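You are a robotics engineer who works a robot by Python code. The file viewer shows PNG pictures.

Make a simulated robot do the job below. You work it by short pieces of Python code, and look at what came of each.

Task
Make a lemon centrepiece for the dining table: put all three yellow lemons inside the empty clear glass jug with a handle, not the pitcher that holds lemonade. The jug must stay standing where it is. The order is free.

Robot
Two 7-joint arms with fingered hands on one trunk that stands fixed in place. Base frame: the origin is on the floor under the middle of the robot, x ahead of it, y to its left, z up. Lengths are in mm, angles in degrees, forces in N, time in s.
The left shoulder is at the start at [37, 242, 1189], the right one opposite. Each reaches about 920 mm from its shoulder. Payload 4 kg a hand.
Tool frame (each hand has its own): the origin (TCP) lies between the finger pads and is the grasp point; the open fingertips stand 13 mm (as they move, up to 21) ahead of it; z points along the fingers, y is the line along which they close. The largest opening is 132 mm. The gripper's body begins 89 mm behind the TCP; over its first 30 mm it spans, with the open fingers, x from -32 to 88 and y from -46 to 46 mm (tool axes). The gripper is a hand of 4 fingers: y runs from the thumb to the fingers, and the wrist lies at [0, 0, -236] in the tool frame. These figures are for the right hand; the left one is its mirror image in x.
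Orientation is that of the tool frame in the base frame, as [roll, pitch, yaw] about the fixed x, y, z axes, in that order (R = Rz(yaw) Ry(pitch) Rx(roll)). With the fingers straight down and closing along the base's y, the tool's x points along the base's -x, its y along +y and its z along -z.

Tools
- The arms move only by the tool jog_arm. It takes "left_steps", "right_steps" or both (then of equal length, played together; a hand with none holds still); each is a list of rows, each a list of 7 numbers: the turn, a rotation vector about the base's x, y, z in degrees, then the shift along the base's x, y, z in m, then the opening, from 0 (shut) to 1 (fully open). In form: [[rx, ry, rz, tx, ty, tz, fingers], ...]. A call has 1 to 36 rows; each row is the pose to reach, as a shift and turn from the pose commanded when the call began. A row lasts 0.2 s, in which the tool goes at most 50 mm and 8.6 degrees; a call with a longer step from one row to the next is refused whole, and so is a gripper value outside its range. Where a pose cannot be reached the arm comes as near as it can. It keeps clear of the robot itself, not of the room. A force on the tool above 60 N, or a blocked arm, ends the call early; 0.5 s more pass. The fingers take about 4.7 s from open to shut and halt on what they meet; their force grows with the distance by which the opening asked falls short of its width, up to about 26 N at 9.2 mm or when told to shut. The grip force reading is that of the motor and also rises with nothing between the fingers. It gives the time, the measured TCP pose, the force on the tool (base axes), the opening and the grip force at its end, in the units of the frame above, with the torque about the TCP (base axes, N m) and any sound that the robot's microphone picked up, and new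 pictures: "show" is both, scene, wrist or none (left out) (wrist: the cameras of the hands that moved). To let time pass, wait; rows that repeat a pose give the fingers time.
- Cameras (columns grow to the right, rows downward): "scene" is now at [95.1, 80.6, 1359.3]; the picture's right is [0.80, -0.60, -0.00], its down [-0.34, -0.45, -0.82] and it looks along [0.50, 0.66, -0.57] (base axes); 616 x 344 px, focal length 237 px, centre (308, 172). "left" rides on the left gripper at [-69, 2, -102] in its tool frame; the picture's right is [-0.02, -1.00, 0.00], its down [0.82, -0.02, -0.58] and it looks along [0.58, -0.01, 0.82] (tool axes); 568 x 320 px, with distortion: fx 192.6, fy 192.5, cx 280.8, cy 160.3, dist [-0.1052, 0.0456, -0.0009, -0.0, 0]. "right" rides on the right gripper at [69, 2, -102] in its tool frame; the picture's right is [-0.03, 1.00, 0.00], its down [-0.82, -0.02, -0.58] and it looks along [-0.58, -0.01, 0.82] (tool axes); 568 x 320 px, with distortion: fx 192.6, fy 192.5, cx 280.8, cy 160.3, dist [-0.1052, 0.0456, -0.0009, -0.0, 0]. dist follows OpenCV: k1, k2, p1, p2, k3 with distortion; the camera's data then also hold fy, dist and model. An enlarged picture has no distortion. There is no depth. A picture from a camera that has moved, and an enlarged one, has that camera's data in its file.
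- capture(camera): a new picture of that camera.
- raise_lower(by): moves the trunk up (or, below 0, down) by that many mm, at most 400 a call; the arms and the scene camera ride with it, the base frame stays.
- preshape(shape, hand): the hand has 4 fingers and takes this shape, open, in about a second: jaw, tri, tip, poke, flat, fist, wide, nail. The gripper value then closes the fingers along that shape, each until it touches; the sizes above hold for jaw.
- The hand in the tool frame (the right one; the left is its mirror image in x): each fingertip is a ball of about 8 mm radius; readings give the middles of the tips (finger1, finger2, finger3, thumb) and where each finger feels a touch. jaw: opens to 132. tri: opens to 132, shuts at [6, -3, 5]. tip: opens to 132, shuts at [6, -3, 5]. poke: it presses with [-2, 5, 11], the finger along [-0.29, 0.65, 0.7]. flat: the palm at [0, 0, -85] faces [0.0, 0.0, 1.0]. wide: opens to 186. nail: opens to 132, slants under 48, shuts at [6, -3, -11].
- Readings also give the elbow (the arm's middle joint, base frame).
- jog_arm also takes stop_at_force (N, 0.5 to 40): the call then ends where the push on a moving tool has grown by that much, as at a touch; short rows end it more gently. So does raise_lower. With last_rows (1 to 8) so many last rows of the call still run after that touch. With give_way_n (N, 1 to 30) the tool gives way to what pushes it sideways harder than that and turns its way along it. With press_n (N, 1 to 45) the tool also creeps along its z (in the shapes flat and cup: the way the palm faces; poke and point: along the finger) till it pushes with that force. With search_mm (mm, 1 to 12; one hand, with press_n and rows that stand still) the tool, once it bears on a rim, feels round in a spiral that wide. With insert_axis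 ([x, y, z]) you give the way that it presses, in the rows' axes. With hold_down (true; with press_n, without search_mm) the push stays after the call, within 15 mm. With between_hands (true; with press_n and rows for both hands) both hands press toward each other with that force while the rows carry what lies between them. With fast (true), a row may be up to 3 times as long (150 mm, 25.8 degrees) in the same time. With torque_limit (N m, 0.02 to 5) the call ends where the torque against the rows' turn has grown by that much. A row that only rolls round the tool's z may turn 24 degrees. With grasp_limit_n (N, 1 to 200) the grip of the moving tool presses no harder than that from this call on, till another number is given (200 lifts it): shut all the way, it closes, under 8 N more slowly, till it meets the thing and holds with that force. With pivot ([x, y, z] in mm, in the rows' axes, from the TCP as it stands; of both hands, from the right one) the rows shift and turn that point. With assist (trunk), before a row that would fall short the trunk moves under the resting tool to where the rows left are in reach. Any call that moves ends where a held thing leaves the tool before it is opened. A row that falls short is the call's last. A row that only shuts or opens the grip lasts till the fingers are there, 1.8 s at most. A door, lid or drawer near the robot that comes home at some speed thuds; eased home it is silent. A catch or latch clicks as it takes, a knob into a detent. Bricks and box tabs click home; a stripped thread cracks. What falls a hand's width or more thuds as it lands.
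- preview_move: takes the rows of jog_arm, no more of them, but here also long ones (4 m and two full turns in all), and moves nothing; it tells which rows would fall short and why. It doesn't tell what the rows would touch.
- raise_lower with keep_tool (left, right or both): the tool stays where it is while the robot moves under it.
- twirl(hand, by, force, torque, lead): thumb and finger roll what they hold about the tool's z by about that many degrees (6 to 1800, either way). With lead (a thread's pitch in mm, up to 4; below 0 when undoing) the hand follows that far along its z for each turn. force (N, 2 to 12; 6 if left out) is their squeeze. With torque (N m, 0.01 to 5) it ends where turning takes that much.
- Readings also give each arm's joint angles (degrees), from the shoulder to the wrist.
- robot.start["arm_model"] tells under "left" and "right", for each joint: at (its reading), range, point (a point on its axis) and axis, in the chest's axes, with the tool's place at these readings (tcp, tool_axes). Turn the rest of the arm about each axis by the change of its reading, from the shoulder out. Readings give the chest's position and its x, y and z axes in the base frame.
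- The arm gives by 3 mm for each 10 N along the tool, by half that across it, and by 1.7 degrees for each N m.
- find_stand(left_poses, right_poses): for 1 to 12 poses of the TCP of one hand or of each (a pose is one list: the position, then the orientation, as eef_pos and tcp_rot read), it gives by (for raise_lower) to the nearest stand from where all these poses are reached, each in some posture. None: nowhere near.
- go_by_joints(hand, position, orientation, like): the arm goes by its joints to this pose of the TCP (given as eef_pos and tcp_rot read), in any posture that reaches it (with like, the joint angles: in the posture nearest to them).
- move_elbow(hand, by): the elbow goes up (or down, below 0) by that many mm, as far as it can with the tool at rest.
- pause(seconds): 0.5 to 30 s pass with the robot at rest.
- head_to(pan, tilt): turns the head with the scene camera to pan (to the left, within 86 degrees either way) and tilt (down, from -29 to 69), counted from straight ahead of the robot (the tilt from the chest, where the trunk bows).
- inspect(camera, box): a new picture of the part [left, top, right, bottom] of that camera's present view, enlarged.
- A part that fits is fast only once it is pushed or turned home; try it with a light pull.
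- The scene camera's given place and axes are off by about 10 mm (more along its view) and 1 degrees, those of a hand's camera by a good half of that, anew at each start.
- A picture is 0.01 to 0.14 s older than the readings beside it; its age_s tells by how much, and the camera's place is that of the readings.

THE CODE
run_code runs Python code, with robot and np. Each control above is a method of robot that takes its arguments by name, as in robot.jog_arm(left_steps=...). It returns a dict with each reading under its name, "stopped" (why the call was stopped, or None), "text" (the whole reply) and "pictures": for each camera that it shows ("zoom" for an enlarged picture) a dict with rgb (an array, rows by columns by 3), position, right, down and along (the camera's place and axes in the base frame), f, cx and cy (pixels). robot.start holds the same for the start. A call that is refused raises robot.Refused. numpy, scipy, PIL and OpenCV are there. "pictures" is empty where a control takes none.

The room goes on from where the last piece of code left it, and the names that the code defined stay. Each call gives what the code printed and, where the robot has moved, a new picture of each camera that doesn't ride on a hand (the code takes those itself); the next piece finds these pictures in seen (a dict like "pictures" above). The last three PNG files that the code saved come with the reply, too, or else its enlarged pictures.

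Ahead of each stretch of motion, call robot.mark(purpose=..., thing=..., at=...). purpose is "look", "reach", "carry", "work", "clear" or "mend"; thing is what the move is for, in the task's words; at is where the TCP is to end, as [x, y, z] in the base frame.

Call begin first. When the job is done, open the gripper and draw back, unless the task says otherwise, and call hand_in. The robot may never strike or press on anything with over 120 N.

Request:
begin()

```text
The code runs in /workdir/runs/start0.
clock: 0.0
left_eef_pos: [284.1, 412.0, 1266.1]
left_tcp_rot: [179.9, 0.1, 179.9]
left_force: [-0.3, -0.2, -0.3]
left_ft_torque: [-0.01, 0.0, 0.01]
left_gripper_width: 131.9
left_finger_force: 0.0
left_shape: jaw
left_fingertips: [[-17.8, 75.0, 4.8], [17.4, 74.6, 5.1], [17.4, -74.4, 4.7], [-18.0, -74.3, 5.6]]
left_joint angles: [20.4, 119.2, 19.5, 112.3, -47.2, 109.4, -59.3]
left_elbow: [14.1, 544.0, 1370.9]
right_eef_pos: [391.2, 73.3, 1243.5]
right_tcp_rot: [-179.9, 0.0, -180.0]
right_force: [-0.6, -0.1, -0.8]
right_ft_torque: [0.03, -0.01, 0.02]
right_gripper_width: 132.0
right_finger_force: 0.0
right_shape: jaw
right_fingertips: [[17.5, 73.7, 5.4], [-18.2, 74.3, 4.6], [-18.5, -74.4, 4.9], [18.1, -74.2, 4.7]]
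right_joint angles: [115.0, 0.6, -66.6, 81.8, 109.7, -115.0, 0.0]
right_elbow: [360.9, -216.7, 1328.0]
trunk travel left (down, up): [-416.0, 339.0]
chest position: [17.6, 0.6, 1194.4]
chest axes: [[0.9978, -0.0002, -0.0656], [0.0002, 1.0, -0.0001], [0.0656, 0.0, 0.9978]]
head pan, tilt: [53.0, 34.5]
at 0 s; pictures: scene
```

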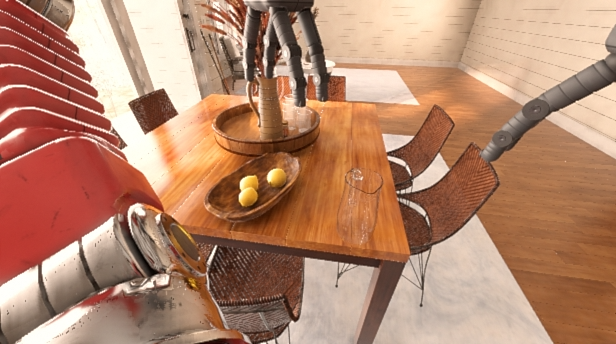

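```python
from PIL import Image
import cv2
print(robot.start.keys())
print(robot.start['arm_model'])
def save(p,name,s=1):
    im=Image.fromarray(np.asarray(p['rgb']).astype(np.uint8))
    if s!=1: im=im.resize((int(im.width*s),int(im.height*s)),Image.LANCZOS)
    im.save(name)
def meta(p): return {k:v for k,v in p.items() if k!='rgb'}
S0=robot.capture(camera='scene')['pictures']['scene']
print(meta(S0))
L0=robot.capture(camera='left')['pictures']['left']
R0=robot.capture(camera='right')['pictures']['right']
print(meta(L0));print(meta(R0))
save(S0,'s0.png',2);save(L0,'l0.png',2);save(R0,'r0.png',2)
```

```text
dict_keys(['stopped', 'text', 'clock', 'left_eef_pos', 'left_tcp_rot', 'left_force', 'left_ft_torque', 'left_gripper_width', 'left_finger_force', 'left_shape', 'left_fingertips', 'left_joint angles', 'left_elbow', 'right_eef_pos', 'right_tcp_rot', 'right_force', 'right_ft_torque', 'right_gripper_width', 'right_finger_force', 'right_shape', 'right_fingertips', 'right_joint angles', 'right_elbow', 'trunk travel left (down, up)', 'chest position', 'chest axes', 'head pan, tilt', 'pictures', 'arm_model'])
{'left': {'at': [20.43, 119.16, 19.52, 112.34, -47.21, 109.37, -59.26], 'range': [[-66.0, 170.0], [-23.0, 147.0], [-147.0, 147.0], [2.0, 144.0], [-164.0, 164.0], [-115.0, 115.0], [-172.0, 172.0]], 'point': [[19.5, 170.3, -3.5], [19.5, 242.3, -3.5], [1.4, 334.9, 44.9], [-16.7, 546.1, 176.5], [69.8, 518.7, 236.7], [244.5, 411.6, 322.0], [248.1, 411.6, 267.1]], 'axis': [[0.0, -1.0, -0.0001], [0.9368, 0.0, 0.3497], [0.1704, -0.8733, -0.4565], [0.6009, 0.4592, -0.6542], [-0.7871, 0.4825, -0.3842], [0.5103, 0.8593, 0.0337], [-0.0657, -0.0001, 0.9978]], 'slides': [False, False, False, False, False, False, False], 'tcp': [260.0, 411.6, 86.2], 'tool_axes': [[-0.9978, 0.0004,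 -0.0657], [0.0004, 1.0, 0.0001], [0.0657, 0.0001, -0.9978]]}, 'right': {'at': [114.97, 0.62, -66.57, 81.81, 109.69, -114.97, 0.02], 'range': [[-66.0, 170.0], [-23.0, 147.0], [-147.0, 147.0], [2.0, 144.0], [-164.0, 164.0], [-115.0, 115.0], [-172.0, 172.0]], 'point': [[19.5, -170.5, -3.5], [19.5, -242.5, -3.5], [115.6, -243.6, 41.3], [335.0, -218.0, 157.2], [360.4, -127.7, 212.5], [354.1, 73.5, 305.9], [357.7, 73.5, 251.1]], 'axis': [[0.0, -1.0, -0.0001], [0.4227, 0.0001, -0.9063], [0.9062, -0.0109, 0.4227], [-0.3918, -0.3977, 0.8297], [-0.0283, 0.9065, 0.4212], [0.9979, 0.0007, 0.0655], [0.0655, 0.0, -0.9979]], 'slides': [False, False, False, False, False, False, False], 'tcp': [369.6, 73.5, 70.1], 'tool_axes': [[-0.9979, -0.0005, -0.0655], [-0.0005, 1.0, 0.0], [0.0655, 0.0, -0.9979]]}}
{'position': array([  95.1,   80.6, 1359.3]), 'right': array([ 7.989e-01, -6.015e-01, -5.000e-04]), 'down': array([-0.3416, -0.4531, -0.8234]), 'along': array([ 0.4951,  0.658 , -0.5675]), 'f': 236.8, 'cx': 308.0, 'cy': 172.0, 'age_s': 0.034}
{'position': array([ 353.7,  413.4, 1369.7]), 'right': array([ 0.0255, -0.9997,  0.0013]), 'down': array([-0.8159, -0.02  ,  0.5779]), 'along': array([-0.5777, -0.0158, -0.8161]), 'f': 192.6, 'cx': 280.8, 'cy': 160.3, 'fy': 192.5, 'dist': array([-0.1052,  0.0456, -0.0009, -0.    ,  0.    ]), 'model': 'radial', 'age_s': 0.046}
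{'position': array([ 323.1,   74.8, 1344.7]), 'right': array([0.0248, 0.9997, 0.0013]), 'down': array([ 0.816 , -0.021 ,  0.5777]), 'along': array([ 0.5776, -0.0133, -0.8162]), 'f': 192.6, 'cx': 280.8, 'cy': 160.3, 'fy': 192.5, 'dist': array([-0.1052,  0.0456, -0.0009, -0.    ,  0.    ]), 'model': 'radial', 'age_s': 0.036}
at 0 s; pictures: s0.png, l0.png, r0.png
```

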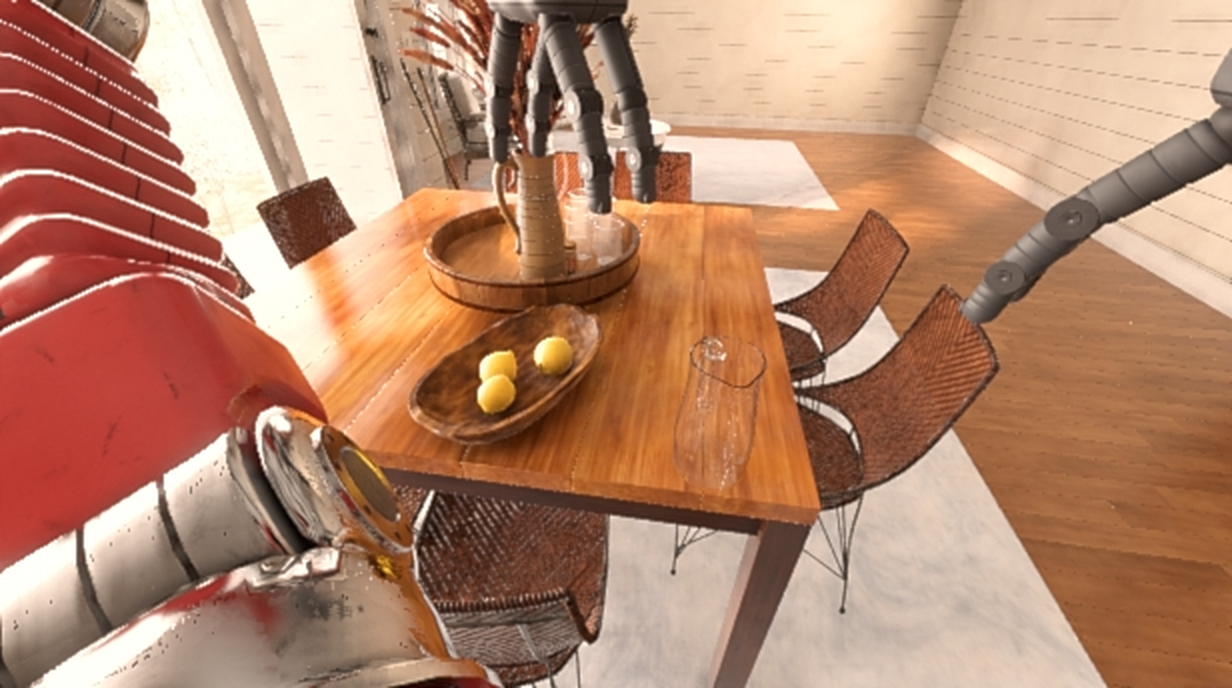

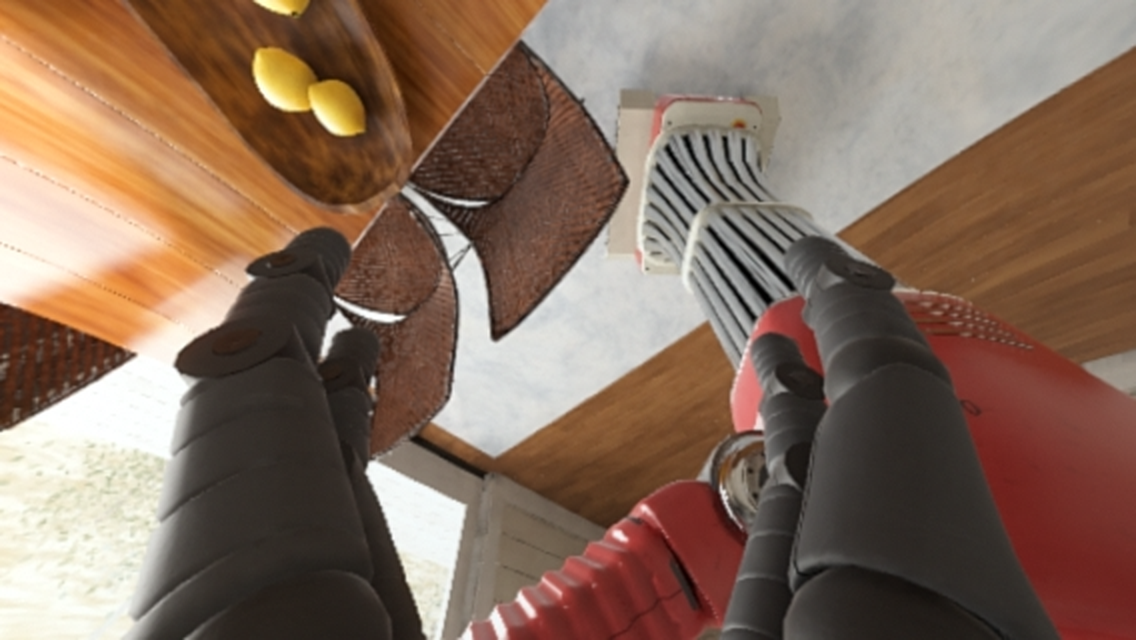

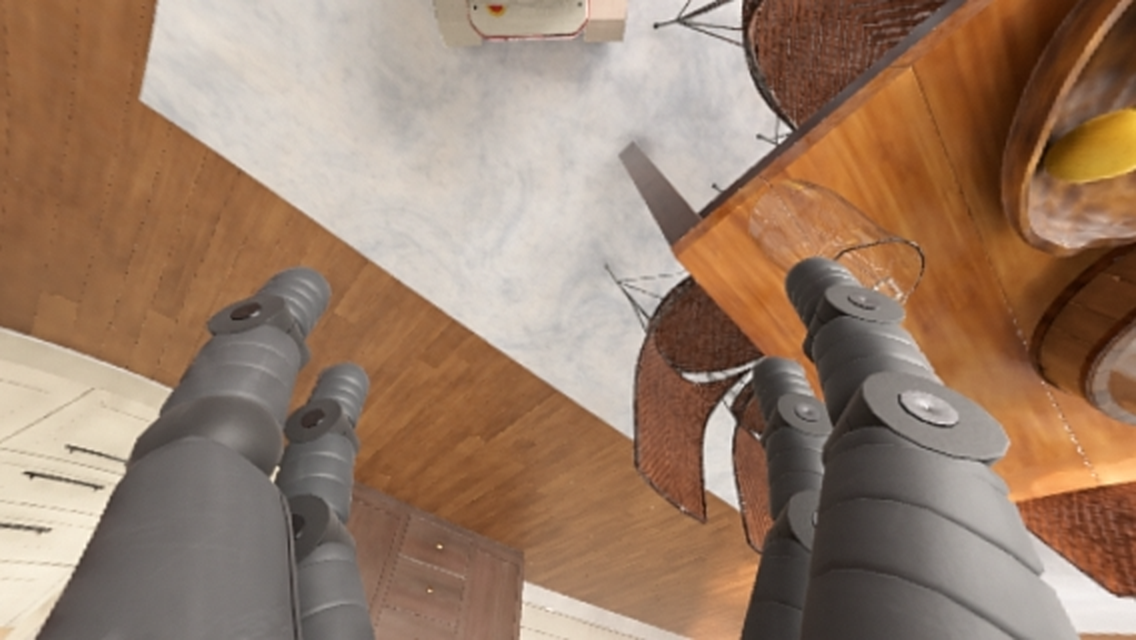

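```python
Zj=robot.inspect(camera='scene',box=[315,155,405,260])['pictures']['zoom']
Zl=robot.inspect(camera='scene',box=[200,145,310,230])['pictures']['zoom']
Zt=robot.inspect(camera='scene',box=[200,60,340,160])['pictures']['zoom']
for z in (Zj,Zl,Zt): print(meta(z), z['rgb'].shape)
save(Zj,'zj.png');save(Zl,'zl.png');save(Zt,'zt.png')
```

```text
{'position': array([  95.1,   80.6, 1359.3]), 'right': array([ 7.989e-01, -6.015e-01, -5.000e-04]), 'down': array([-0.3416, -0.4531, -0.8234]), 'along': array([ 0.4951,  0.658 , -0.5675]), 'f': 775.8, 'cx': 137.6, 'cy': 55.7, 'age_s': 0.034} (344, 616, 3)
{'position': array([  95.1,   80.6, 1359.3]), 'right': array([ 7.989e-01, -6.015e-01, -5.000e-04]), 'down': array([-0.3416, -0.4531, -0.8234]), 'along': array([ 0.4951,  0.658 , -0.5675]), 'f': 958.4, 'cx': 522.5, 'cy': 109.3, 'age_s': 0.034} (344, 616, 3)
{'position': array([  95.1,   80.6, 1359.3]), 'right': array([ 7.989e-01, -6.015e-01, -5.000e-04]), 'down': array([-0.3416, -0.4531, -0.8234]), 'along': array([ 0.4951,  0.658 , -0.5675]), 'f': 814.6, 'cx': 438.7, 'cy': 385.3, 'age_s': 0.034} (344, 616, 3)
at 0 s; pictures: zj.png, zl.png, zt.png
```

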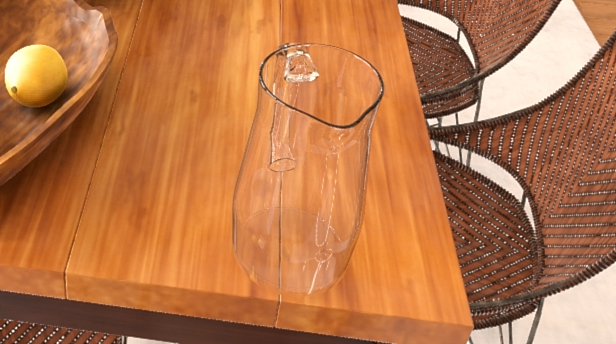

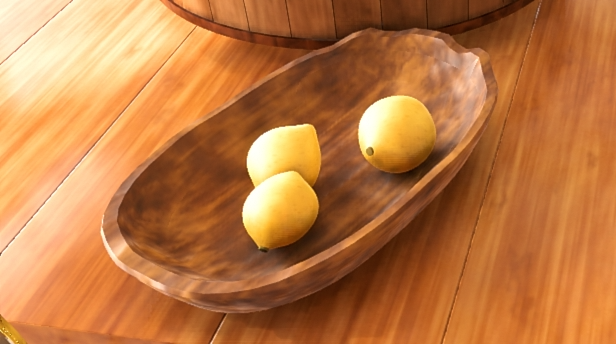

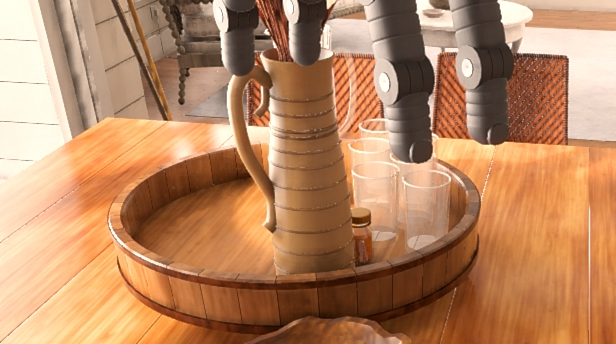

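```python
ZLl=robot.inspect(camera='left',box=[90,0,232,80])['pictures']['zoom']
ZRj=robot.inspect(camera='right',box=[330,70,490,160])['pictures']['zoom']
ZRl=robot.inspect(camera='right',box=[440,20,568,140])['pictures']['zoom']
for z in (ZLl,ZRj,ZRl): print(meta(z), z['rgb'].shape)
save(ZLl,'a.png',2);save(ZRj,'b.png',2);save(ZRl,'c.png',2)
```

```text
{'position': array([ 353.7,  413.4, 1369.7]), 'right': array([ 0.0255, -0.9997,  0.0013]), 'down': array([-0.8159, -0.02  ,  0.5779]), 'along': array([-0.5777, -0.0158, -0.8161]), 'f': 698.6, 'cx': 742.0, 'cy': 617.2, 'age_s': 0.046} (319, 568, 3)
{'position': array([ 323.1,   74.8, 1344.7]), 'right': array([0.0248, 0.9997, 0.0013]), 'down': array([ 0.816 , -0.021 ,  0.5777]), 'along': array([ 0.5776, -0.0133, -0.8162]), 'f': 632.9, 'cx': -162.8, 'cy': 316.0, 'age_s': 0.036} (319, 568, 3)
{'position': array([ 323.1,   74.8, 1344.7]), 'right': array([0.0248, 0.9997, 0.0013]), 'down': array([ 0.816 , -0.021 ,  0.5777]), 'along': array([ 0.5776, -0.0133, -0.8162]), 'f': 477.9, 'cx': -282.8, 'cy': 368.5, 'age_s': 0.036} (319, 568, 3)
at 0 s; pictures: a.png, b.png, c.png
```

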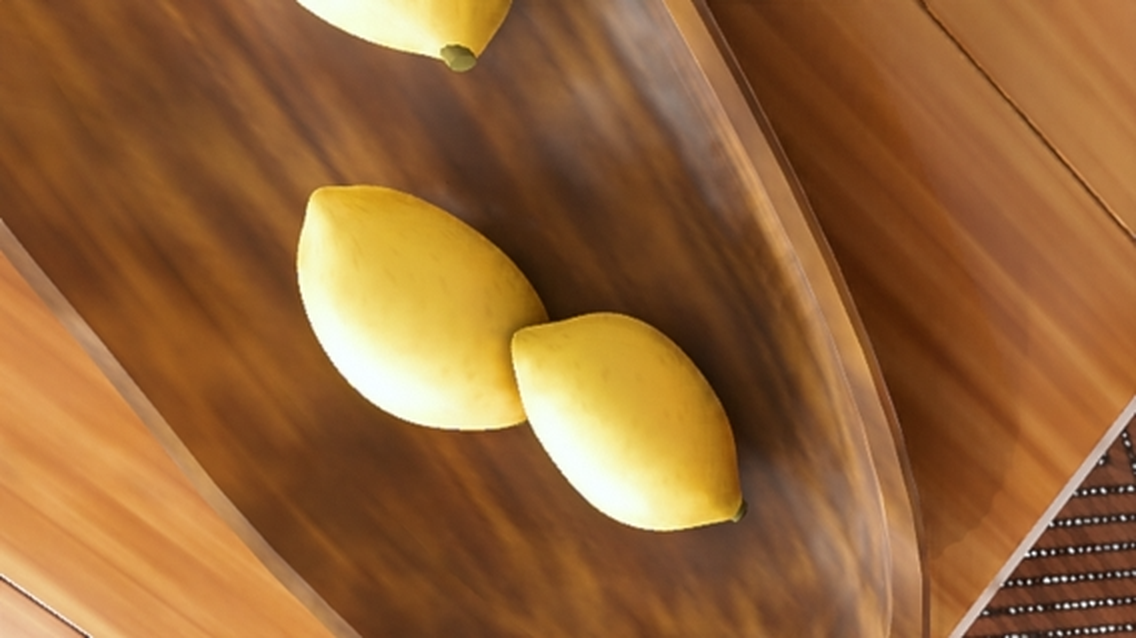

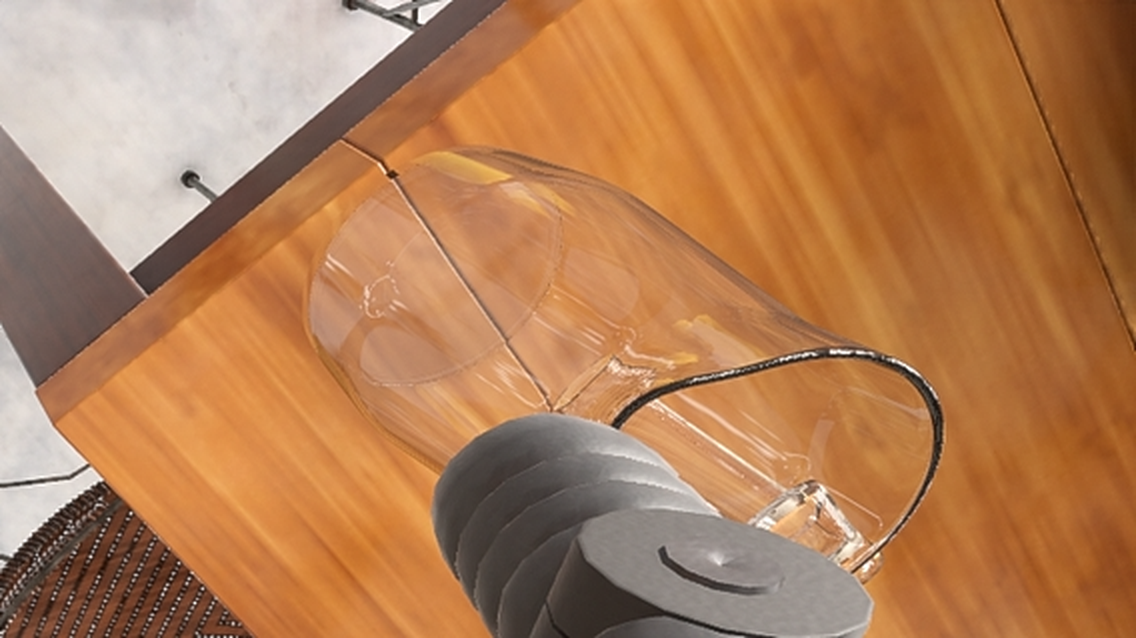

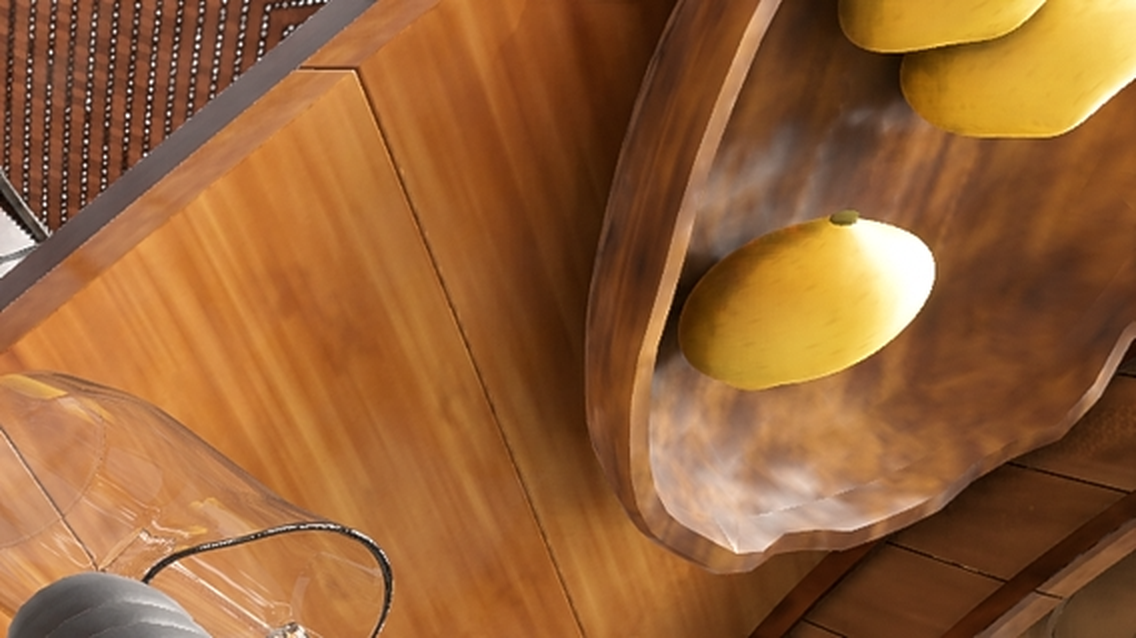

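```python
def ray(p,u,v):
    if 'dist' in p and p.get('dist') is not None:
        K=np.array([[p['f'],0,p['cx']],[0,p['fy'],p['cy']],[0,0,1]])
        x,y=cv2.undistortPointsIter(np.array([[[u,v]]],float),K,np.array(p['dist']),None,None,(3,100,1e-9))[0,0]
    else:
        x=(u-p['cx'])/p['f'];y=(v-p['cy'])/p['f']
    d=p['along']+x*p['right']+y*p['down']
    return np.array(p['position'],float),d/np.linalg.norm(d)
def proj(p,X):
    X=np.atleast_2d(X)-p['position']
    z=X@p['along'];x=X@p['right']/z;y=X@p['down']/z
    if 'dist' in p and p.get('dist') is not None:
        k1,k2,p1,p2,k3=p['dist'];r2=x*x+y*y
        s=1+k1*r2+k2*r2*r2
        x,y=x*s+2*p1*x*y+p2*(r2+2*x*x),y*s+p1*(r2+2*y*y)+2*p2*x*y
    return np.stack([p['cx']+p['f']*x,p['cy']+p.get('fy',p['f'])*y],1)
def tri(*rs):
    A=np.zeros((3,3));b=np.zeros(3)
    for o,d in rs:
        M=np.eye(3)-np.outer(d,d);A+=M;b+=M@o
    X=np.linalg.solve(A,b)
    return X.round(1),[round(float(np.linalg.norm(np.cross(X-o,d))),1) for o,d in rs]
def onz(r,z):
    o,d=r;return (o+d*(z-o[2])/d[2]).round(1)
print('stem3',tri(ray(Zl,369.5,151),ray(ZLl,458/2,57/2),ray(ZRl,844/2,217/2)))
print('stem1',tri(ray(Zl,263,249),ray(ZLl,741/2,512/2)))
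print('tip2',tri(ray(Zl,313,126),ray(ZLl,318/2,191/2)))
print('tip1',tri(ray(Zl,296,172),ray(ZLl,517/2,335/2)))
print('c1',tri(ray(Zl,280.5,210),ray(ZLl,627/2,421/2)))
print('c2',tri(ray(Zl,284,160),ray(ZLl,422/2,308/2)))
print('c3',tri(ray(Zl,397,134),ray(ZRl,806/2,303/2)))
print('corner',tri(ray(Zj,472,328),ray(ZRj,56/2,424/2)))
print('seam1',tri(ray(Zj,279,301),ray(ZRj,392/2,174/2)))
print('seam2',tri(ray(Zj,65,272),ray(ZRl,356/2,69/2)))
Zj2=robot.inspect(camera='scene',box=[335,160,393,200])['pictures']['zoom']
Zj3=robot.inspect(camera='scene',box=[325,195,395,252])['pictures']['zoom']
Zl2=robot.inspect(camera='scene',box=[230,163,294,212])['pictures']['zoom']
save(Zj2,'a.png',2);save(Zj3,'b.png',2);save(Zl2,'c.png',2)
```

```text
stem3 (array([392.5, 702.3, 856.4]), [6.1, 3.0, 6.8])
stem1 (array([272.2, 669.2, 824.7]), [1.6, 1.6])
tip2 (array([360.2, 747. , 865.9]), [3.2, 3.2])
tip1 (array([325.1, 710.8, 853.2]), [2.4, 2.4])
c1 (array([300.4, 694.3, 834.7]), [2.1, 2.1])
c2 (array([329.9, 745.3, 842.2]), [1.2, 1.2])
c3 (array([433.2, 725.3, 845.7]), [7.7, 7.7])
corner (array([624. , 263.1, 733.1]), [7.1, 7.1])
seam1 (array([492.9, 390.4, 748.2]), [9.8, 9.8])
seam2 (array([337. , 521.6, 771.3]), [5.8, 5.8])
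at 0 s; pictures: a.png, b.png, c.png
```

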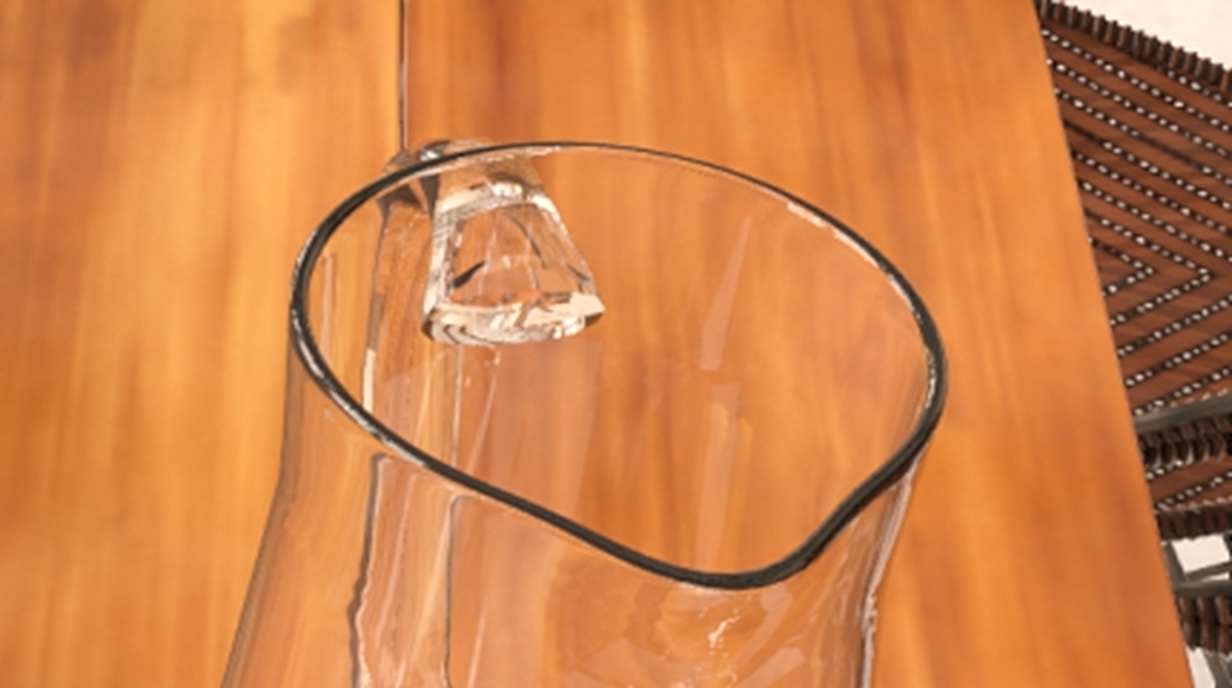

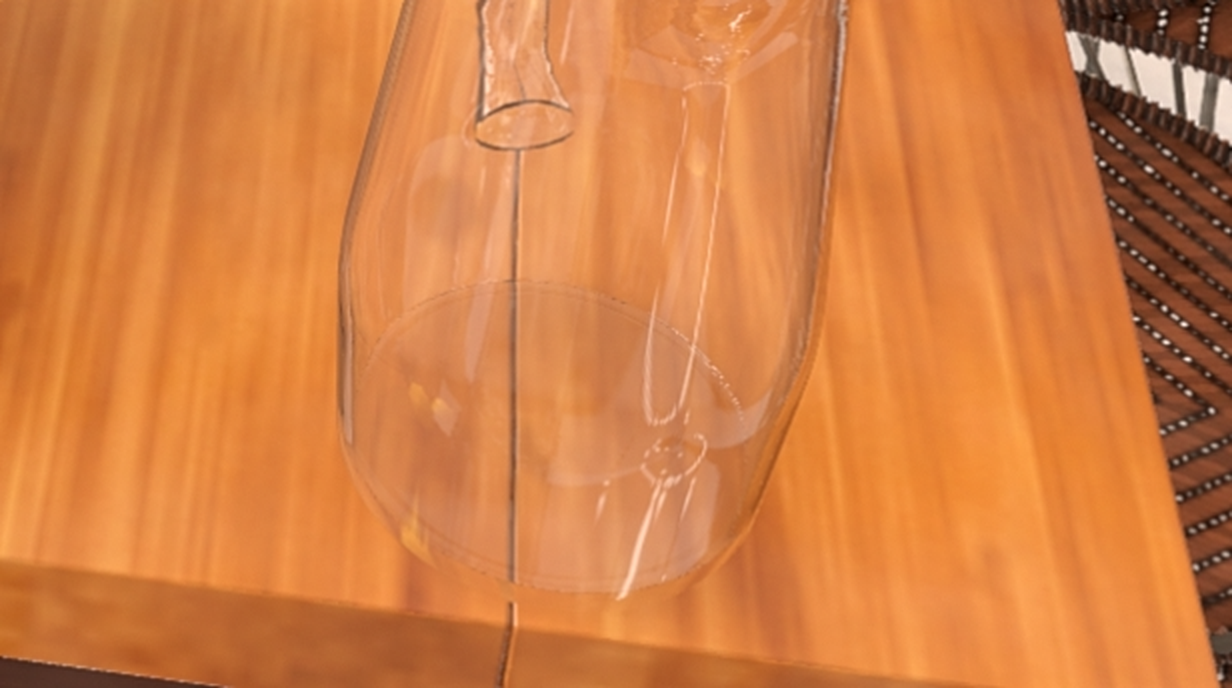

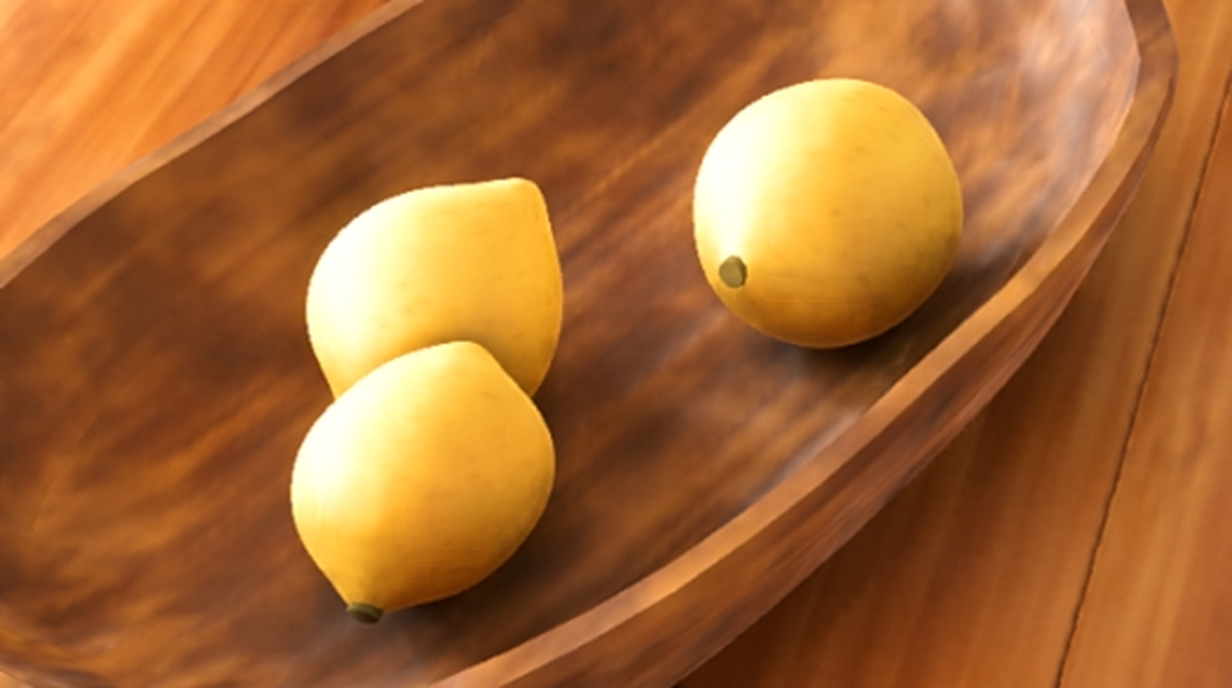

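```python
ZLa=robot.inspect(camera='left',box=[140,0,330,110])['pictures']['zoom']
Zsa=robot.inspect(camera='scene',box=[180,215,320,330])['pictures']['zoom']
Zsf=robot.inspect(camera='scene',box=[230,40,345,115])['pictures']['zoom']
from scipy.spatial.transform import Rotation as Rot
def Rm(rpy): return Rot.from_euler('xyz',rpy,degrees=True).as_matrix()
st=robot.start
tipsL=np.array(st['left_eef_pos'])+np.array(st['left_fingertips'])@Rm(st['left_tcp_rot']).T
tipsR=np.array(st['right_eef_pos'])+np.array(st['right_fingertips'])@Rm(st['right_tcp_rot']).T
def draw(p,name,pts=(),circ=(),lines=(),s=2):
    im=cv2.resize(np.asarray(p['rgb']).astype(np.uint8),None,fx=s,fy=s,interpolation=cv2.INTER_CUBIC)
    for X in pts:
        u=proj(p,X)[0]*s
        if np.all(np.abs(u)<1e4): cv2.drawMarker(im,(int(round(u[0])),int(round(u[1]))),(0,255,0),cv2.MARKER_CROSS,10,1)
    for X,r in circ:
        X=np.array(X,float);d=X-p['position'];d/=np.linalg.norm(d);a=np.cross(d,[0.3,0.1,1]);a/=np.linalg.norm(a);b=np.cross(d,a)
        t=np.linspace(0,2*np.pi,50);P=X+r*(np.outer(np.cos(t),a)+np.outer(np.sin(t),b))
        cv2.polylines(im,[np.round(proj(p,P)*s).astype(np.int32)],True,(0,255,255),1)
    for P in lines:
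        cv2.polylines(im,[np.round(proj(p,P)*s).astype(np.int32)],False,(0,80,255),1)
    Image.fromarray(im).save(name)
save(ZLa,'a.png',2);save(Zsa,'b.png',2);draw(Zsf,'c.png',tipsL,[(t,8) for t in tipsL])
print(proj(Zsf,tipsL)*2)
```

```text
[[400.25870314 320.93146915]
 [234.33291782 349.30986093]
 [680.78949995 549.3572744 ]
 [874.88027692 510.0422843 ]]
at 0 s; pictures: a.png, b.png, c.png
```

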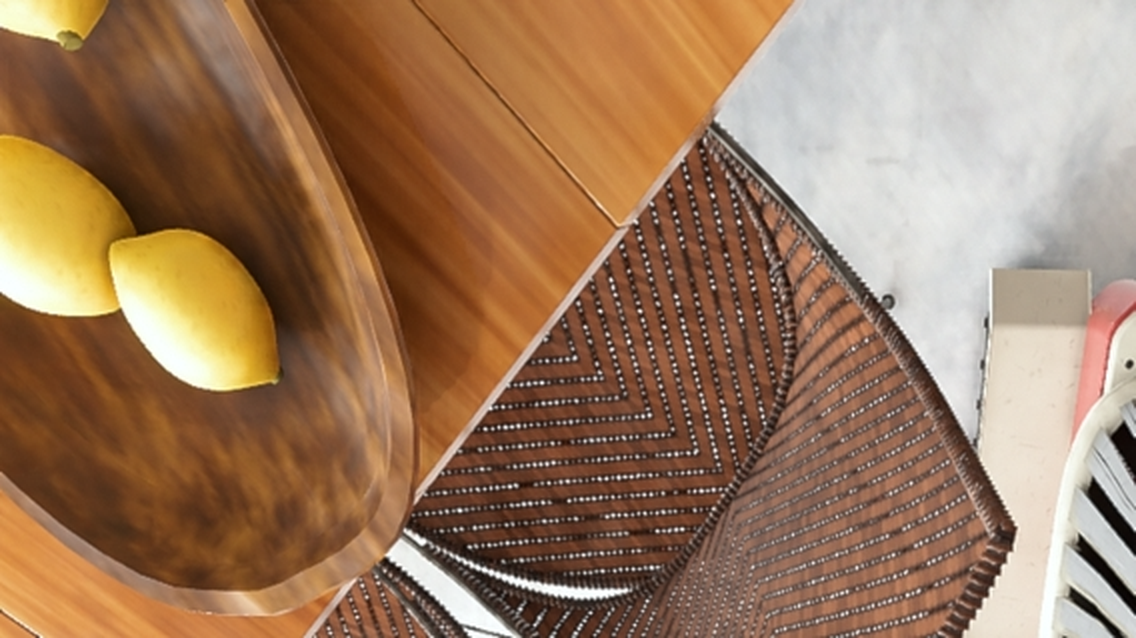

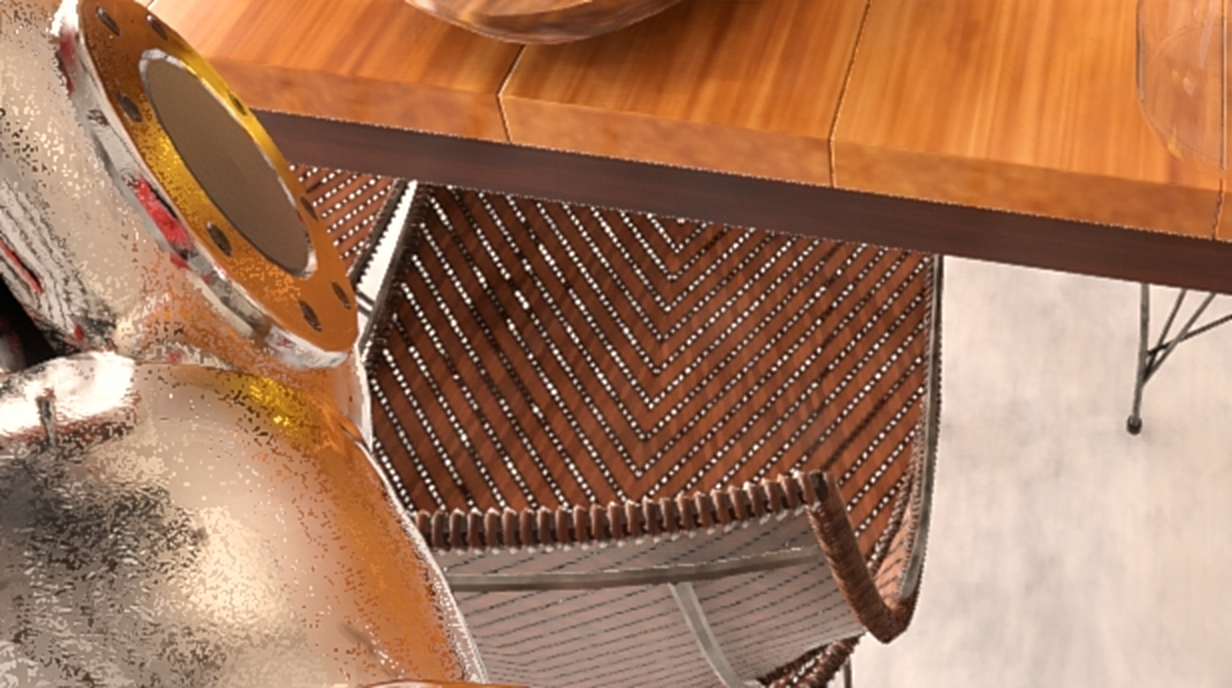

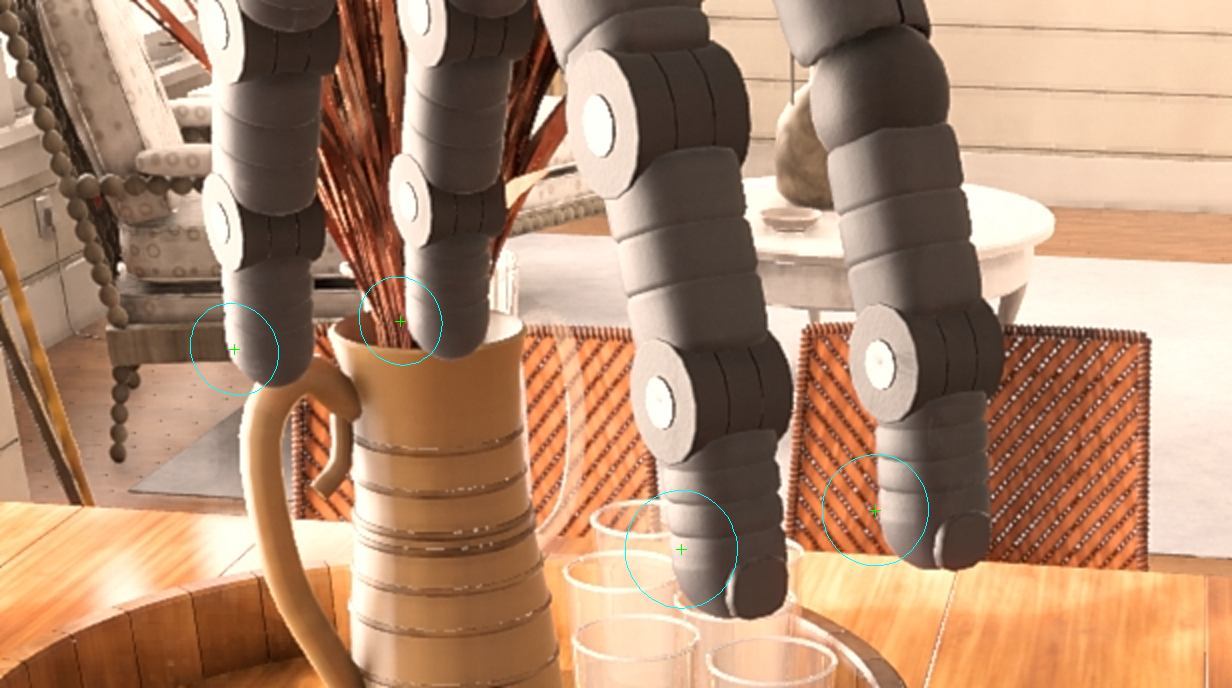

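```python
ZLf=robot.inspect(camera='left',box=[120,80,450,220])['pictures']['zoom']
ZRf=robot.inspect(camera='right',box=[120,50,450,220])['pictures']['zoom']
Zsb=robot.inspect(camera='scene',box=[320,130,520,320])['pictures']['zoom']
draw(ZLf,'a.png',tipsL,[(t,8) for t in tipsL]);draw(ZRf,'b.png',tipsR,[(t,8) for t in tipsR]);draw(Zsb,'c.png',tipsR[:1],[(t,8) for t in tipsR[:2]])
print(proj(ZLf,tipsL)*2,proj(ZRf,tipsR)*2,proj(Zsb,tipsR)*2)
```

```text
[[152.91013189 237.00127417]
 [210.3212372  383.71405172]
 [879.64535107 397.78042072]
 [937.83618586 252.71733559]] [[949.1654411  286.96124914]
 [897.61931387 440.6522836 ]
 [218.31576422 455.24843462]
 [153.1290079  304.8173739 ]] [[ 835.80387879   65.22651692]
 [ 884.76183895   28.9513359 ]
 [1722.47496884  297.05942545]
 [1736.90694714  383.24091719]]
at 0 s; pictures: a.png, b.png, c.png
```

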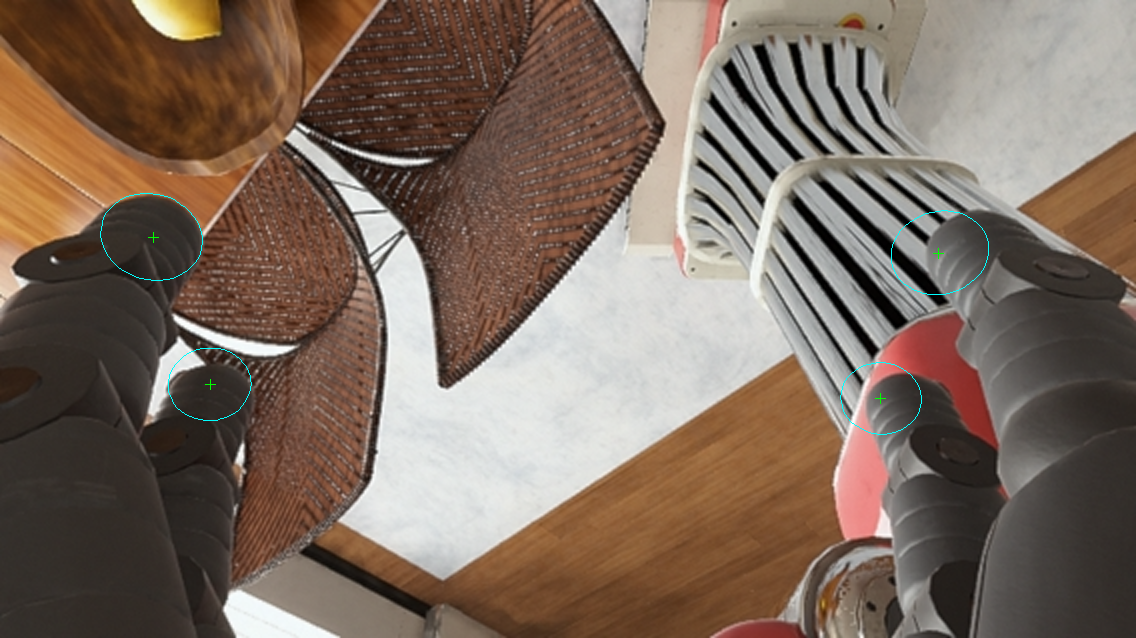

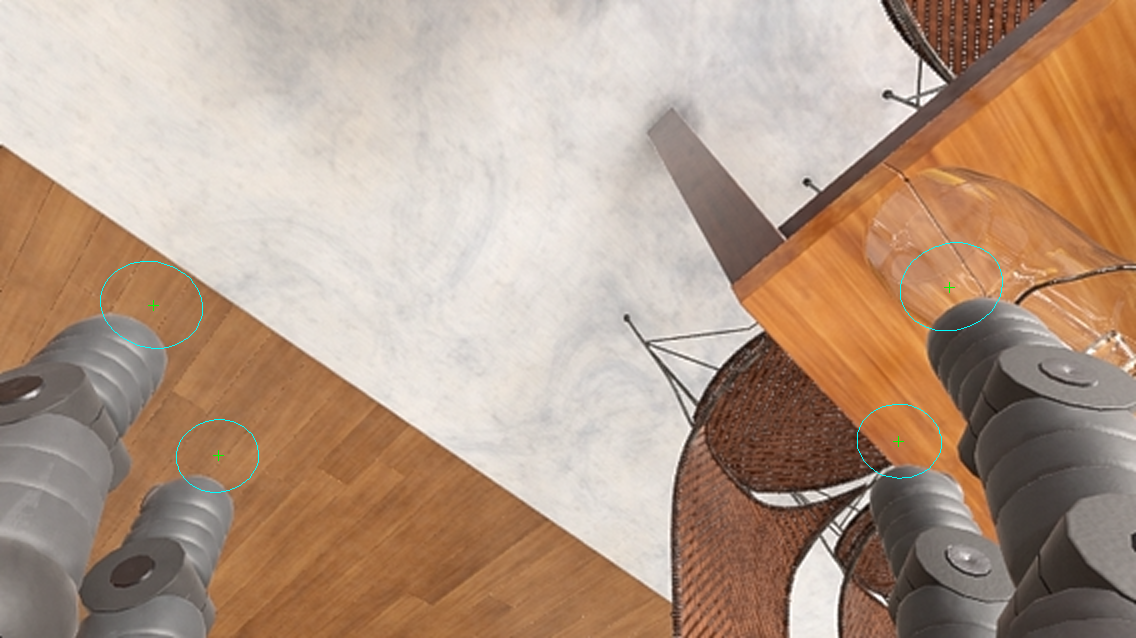

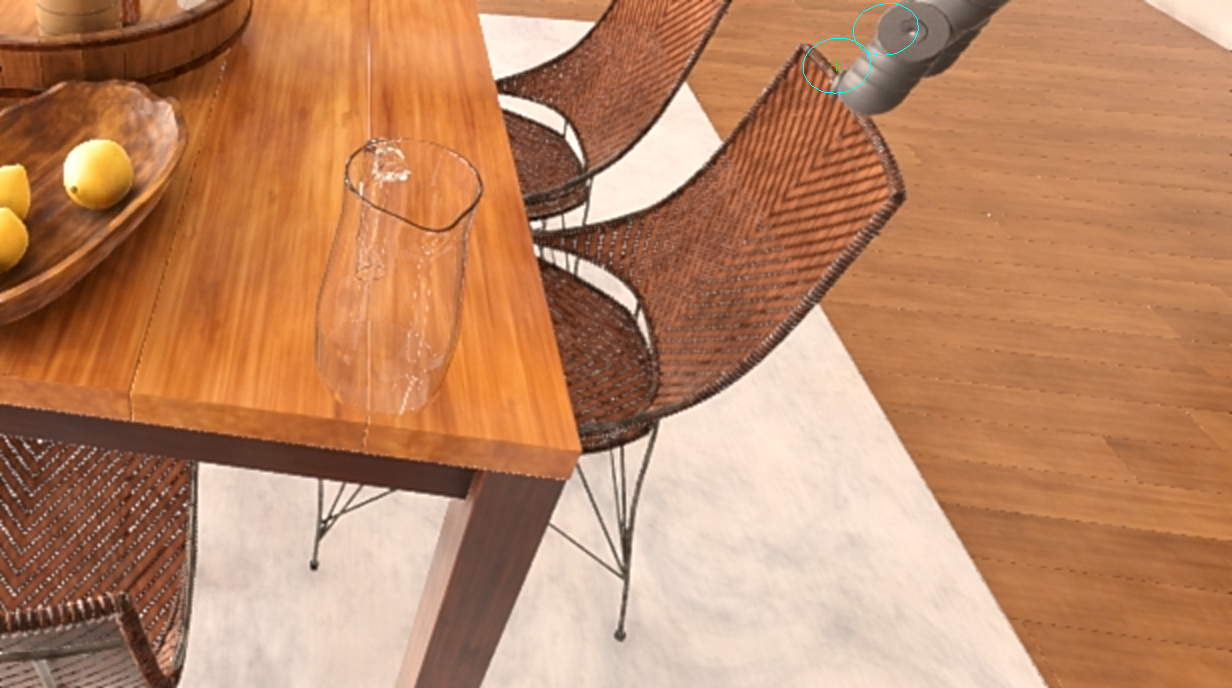

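```python
from scipy.optimize import least_squares
def axes(p):
    M=np.stack([p['right'],p['down'],p['along']],1);U,_,V=np.linalg.svd(M);return U@V
def corr(p,c):
    M=axes(p);q={k:v for k,v in p.items()}
    M2=M@Rot.from_rotvec(np.radians(c[:3])).as_matrix()
    q['position']=np.array(p['position'])+M@c[3:6];q['right'],q['down'],q['along']=M2.T
    return q
# obs: (cam, pic, u2x, v2x, name or known point, sigma px(2x))
obs=[]
for t,uv in zip(tipsL,[(449,320),(270,345),(728,562),(934,516)]): obs.append(('s',Zsf,*uv,t,8))
for t,uv in zip(tipsL,[(148,238),(208,399),(906,411),(980,253)]): obs.append(('l',ZLf,*uv,t,7))
for t,uv in zip(tipsR,[(982,345),(913,502),(191,513),(113,360)]): obs.append(('r',ZRf,*uv,t,7))
obs.append(('s',Zsb,870,87,tipsR[0],7))
obs+=[('s',Zsb,620,636,'fA',1.5),('r',ZRf,626,318,'fA',1.5),
('s',Zsb,314,566,'fB',1.5),('s',Zsa,1134,426,'fB',2),('r',ZRf,807,182,'fB',1.5),('r',ZRj,189,179,'fB',2),
('s',Zsb,581,453,'Tc',3),('r',ZRj,56,424,'Tc',3),
('s',Zj3,511,630,'T1',6),('r',ZRj,392,174,'T1',4),
('s',Zsa,833,141,'T2',2),('r',ZRl,356,69,'T2',2),('l',ZLa,620,225,'T2',2),
('s',Zsa,822,480,'ch',8),('l',ZLa,1008,530,'ch',8),
('s',Zl2,733,271,'st3',4),('l',ZLl,458,57,'st3',4),('r',ZRl,844,217,'st3',3),
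('s',Zl2,364,612,'st1',5),('l',ZLl,739,512,'st1',5),
('l',ZLa,889,301,'fC',2),('r',R0,656,25,'fC',1.5)]
def BA(obs,verbose=True):
    names=sorted({o[4] for o in obs if isinstance(o[4],str)})
    X0=[tri(*[ray(o[1],o[2]/2,o[3]/2) for o in obs if isinstance(o[4],str) and o[4]==n])[0] for n in names]
    def unpack(x): return {'s':x[:6],'l':x[6:12],'r':x[12:18]},dict(zip(names,x[18:].reshape(-1,3)))
    def res(x):
        C,P=unpack(x);r=[]
        for cam,p,u,v,n,s in obs:
            X=P[n] if isinstance(n,str) else n
            r+=list((proj(corr(p,C[cam]),X)[0]*2-[u,v])/s)
        r+=list(C['s']/[.7,.7,.7,7,7,12])+list(C['l']/[.45,.45,.45,4,4,7])+list(C['r']/[.45,.45,.45,4,4,7])
        T=[P[n][2] for n in names if n[0]=='T'];r+=list((np.array(T)-np.mean(T))/1.0)
        F=[P[n][2] for n in names if n[0]=='f'];r+=list((np.array(F)-np.mean(F))/2.0);r.append((np.mean(F)-14)/8)
        return np.array(r)
    sol=least_squares(res,np.r_[np.zeros(18),np.ravel(X0)],loss='soft_l1')
    C,P=unpack(sol.x)
    sd=np.sqrt(np.diag(np.linalg.inv(sol.jac.T@sol.jac)))
    if verbose:
        for k in C: print(k,C[k].round(2))
        for i,n in enumerate(names): print(n,P[n].round(1),sd[18+3*i:21+3*i].round(1))
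        print(res(sol.x).round(1))
    return C,P
C,P=BA(obs)
def cs(p): return corr(p,C['s'])
def cl(p): return corr(p,C['l'])
def cr(p): return corr(p,C['r'])
print('tip2',tri(ray(cs(Zl),313,126),ray(cl(ZLl),318/2,191/2)))
print('tip1',tri(ray(cs(Zl),296,172),ray(cl(ZLl),517/2,335/2)))
print('c1',tri(ray(cs(Zl),280.5,210),ray(cl(ZLl),627/2,421/2)))
print('c2',tri(ray(cs(Zl),284,160),ray(cl(ZLl),422/2,308/2)))
print('c3',tri(ray(cs(Zl),397,134),ray(cr(ZRl),806/2,303/2)))
```

```text
s [-0.09 -0.16 -1.12 -5.   -4.21  6.02]
l [ 0.05 -0.11  0.25 -2.72 -1.71  6.56]
r [ -0.05   0.23  -0.22   0.   -11.43   9.58]
T1 [476.2 376.7 777.8] [3.9 3.3 3.8]
T2 [331.8 512.9 778.1] [2.6 2.5 3.6]
Tc [592.3 253.7 777.9] [3.8 2.4 3.8]
ch [217.1 327.7 858.7] [3.1 3.2 6.5]
fA [1004.3  238.2   13.9] [9.5 6.2 8. ]
fB [698.5 595.4  13.9] [7.4 6.3 8. ]
fC [241.5 343.4  14. ] [6.5 5.4 8. ]
st1 [271.1 671.2 822.5] [2.8 3.9 4.8]
st3 [389.2 704.8 849.2] [2.9 3.7 4.4]
[-0.7 -0.1  0.7  0.   0.6 -0.1 -0.5  0.9 -0.3  0.6 -0.  -0.5  0.6 -0.6
 -0.5  0.3 -0.1 -0.   1.  -0.2 -0.2 -0.   0.1  0.   0.6  0.3  0.2  0.1
  0.6 -0.   0.1 -0.   0.2  0.4  0.1  0.1  0.5 -0.   0.1 -0.3 -0.1 -0.1
  0.  -3.1 -1.1 -1.1 -0.9 -0.4 -0.5  0.3  0.1  0.2  0.1  0.  -0.1  0.1
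 -0.   0.4  0.1 -0.2  0.3  0.1 -0.1 -0.   0.1 -0.2 -0.1 -0.  -0.2 -0.
 -0.1 -0.2 -1.6 -0.7 -0.6  0.5  0.1 -0.2  0.6 -0.7 -0.4  0.9 -0.1  0.5
 -0.5  0.  -2.9  1.4 -0.1  0.1 -0.  -0.  -0.   0.  -0. ]
tip2 (array([357.4, 748.3, 864.2]), [0.1, 0.1])
tip1 (array([322.8, 712. , 851.8]), [0.2, 0.2])
c1 (array([298.6, 695.6, 833.3]), [0.1, 0.1])
c2 (array([327.6, 746.9, 839.9]), [1.5, 1.5])
c3 (array([425.8, 722.3, 843.4]), [1.0, 1.0])
at 0 s; pictures: none, as the robot has not moved
```

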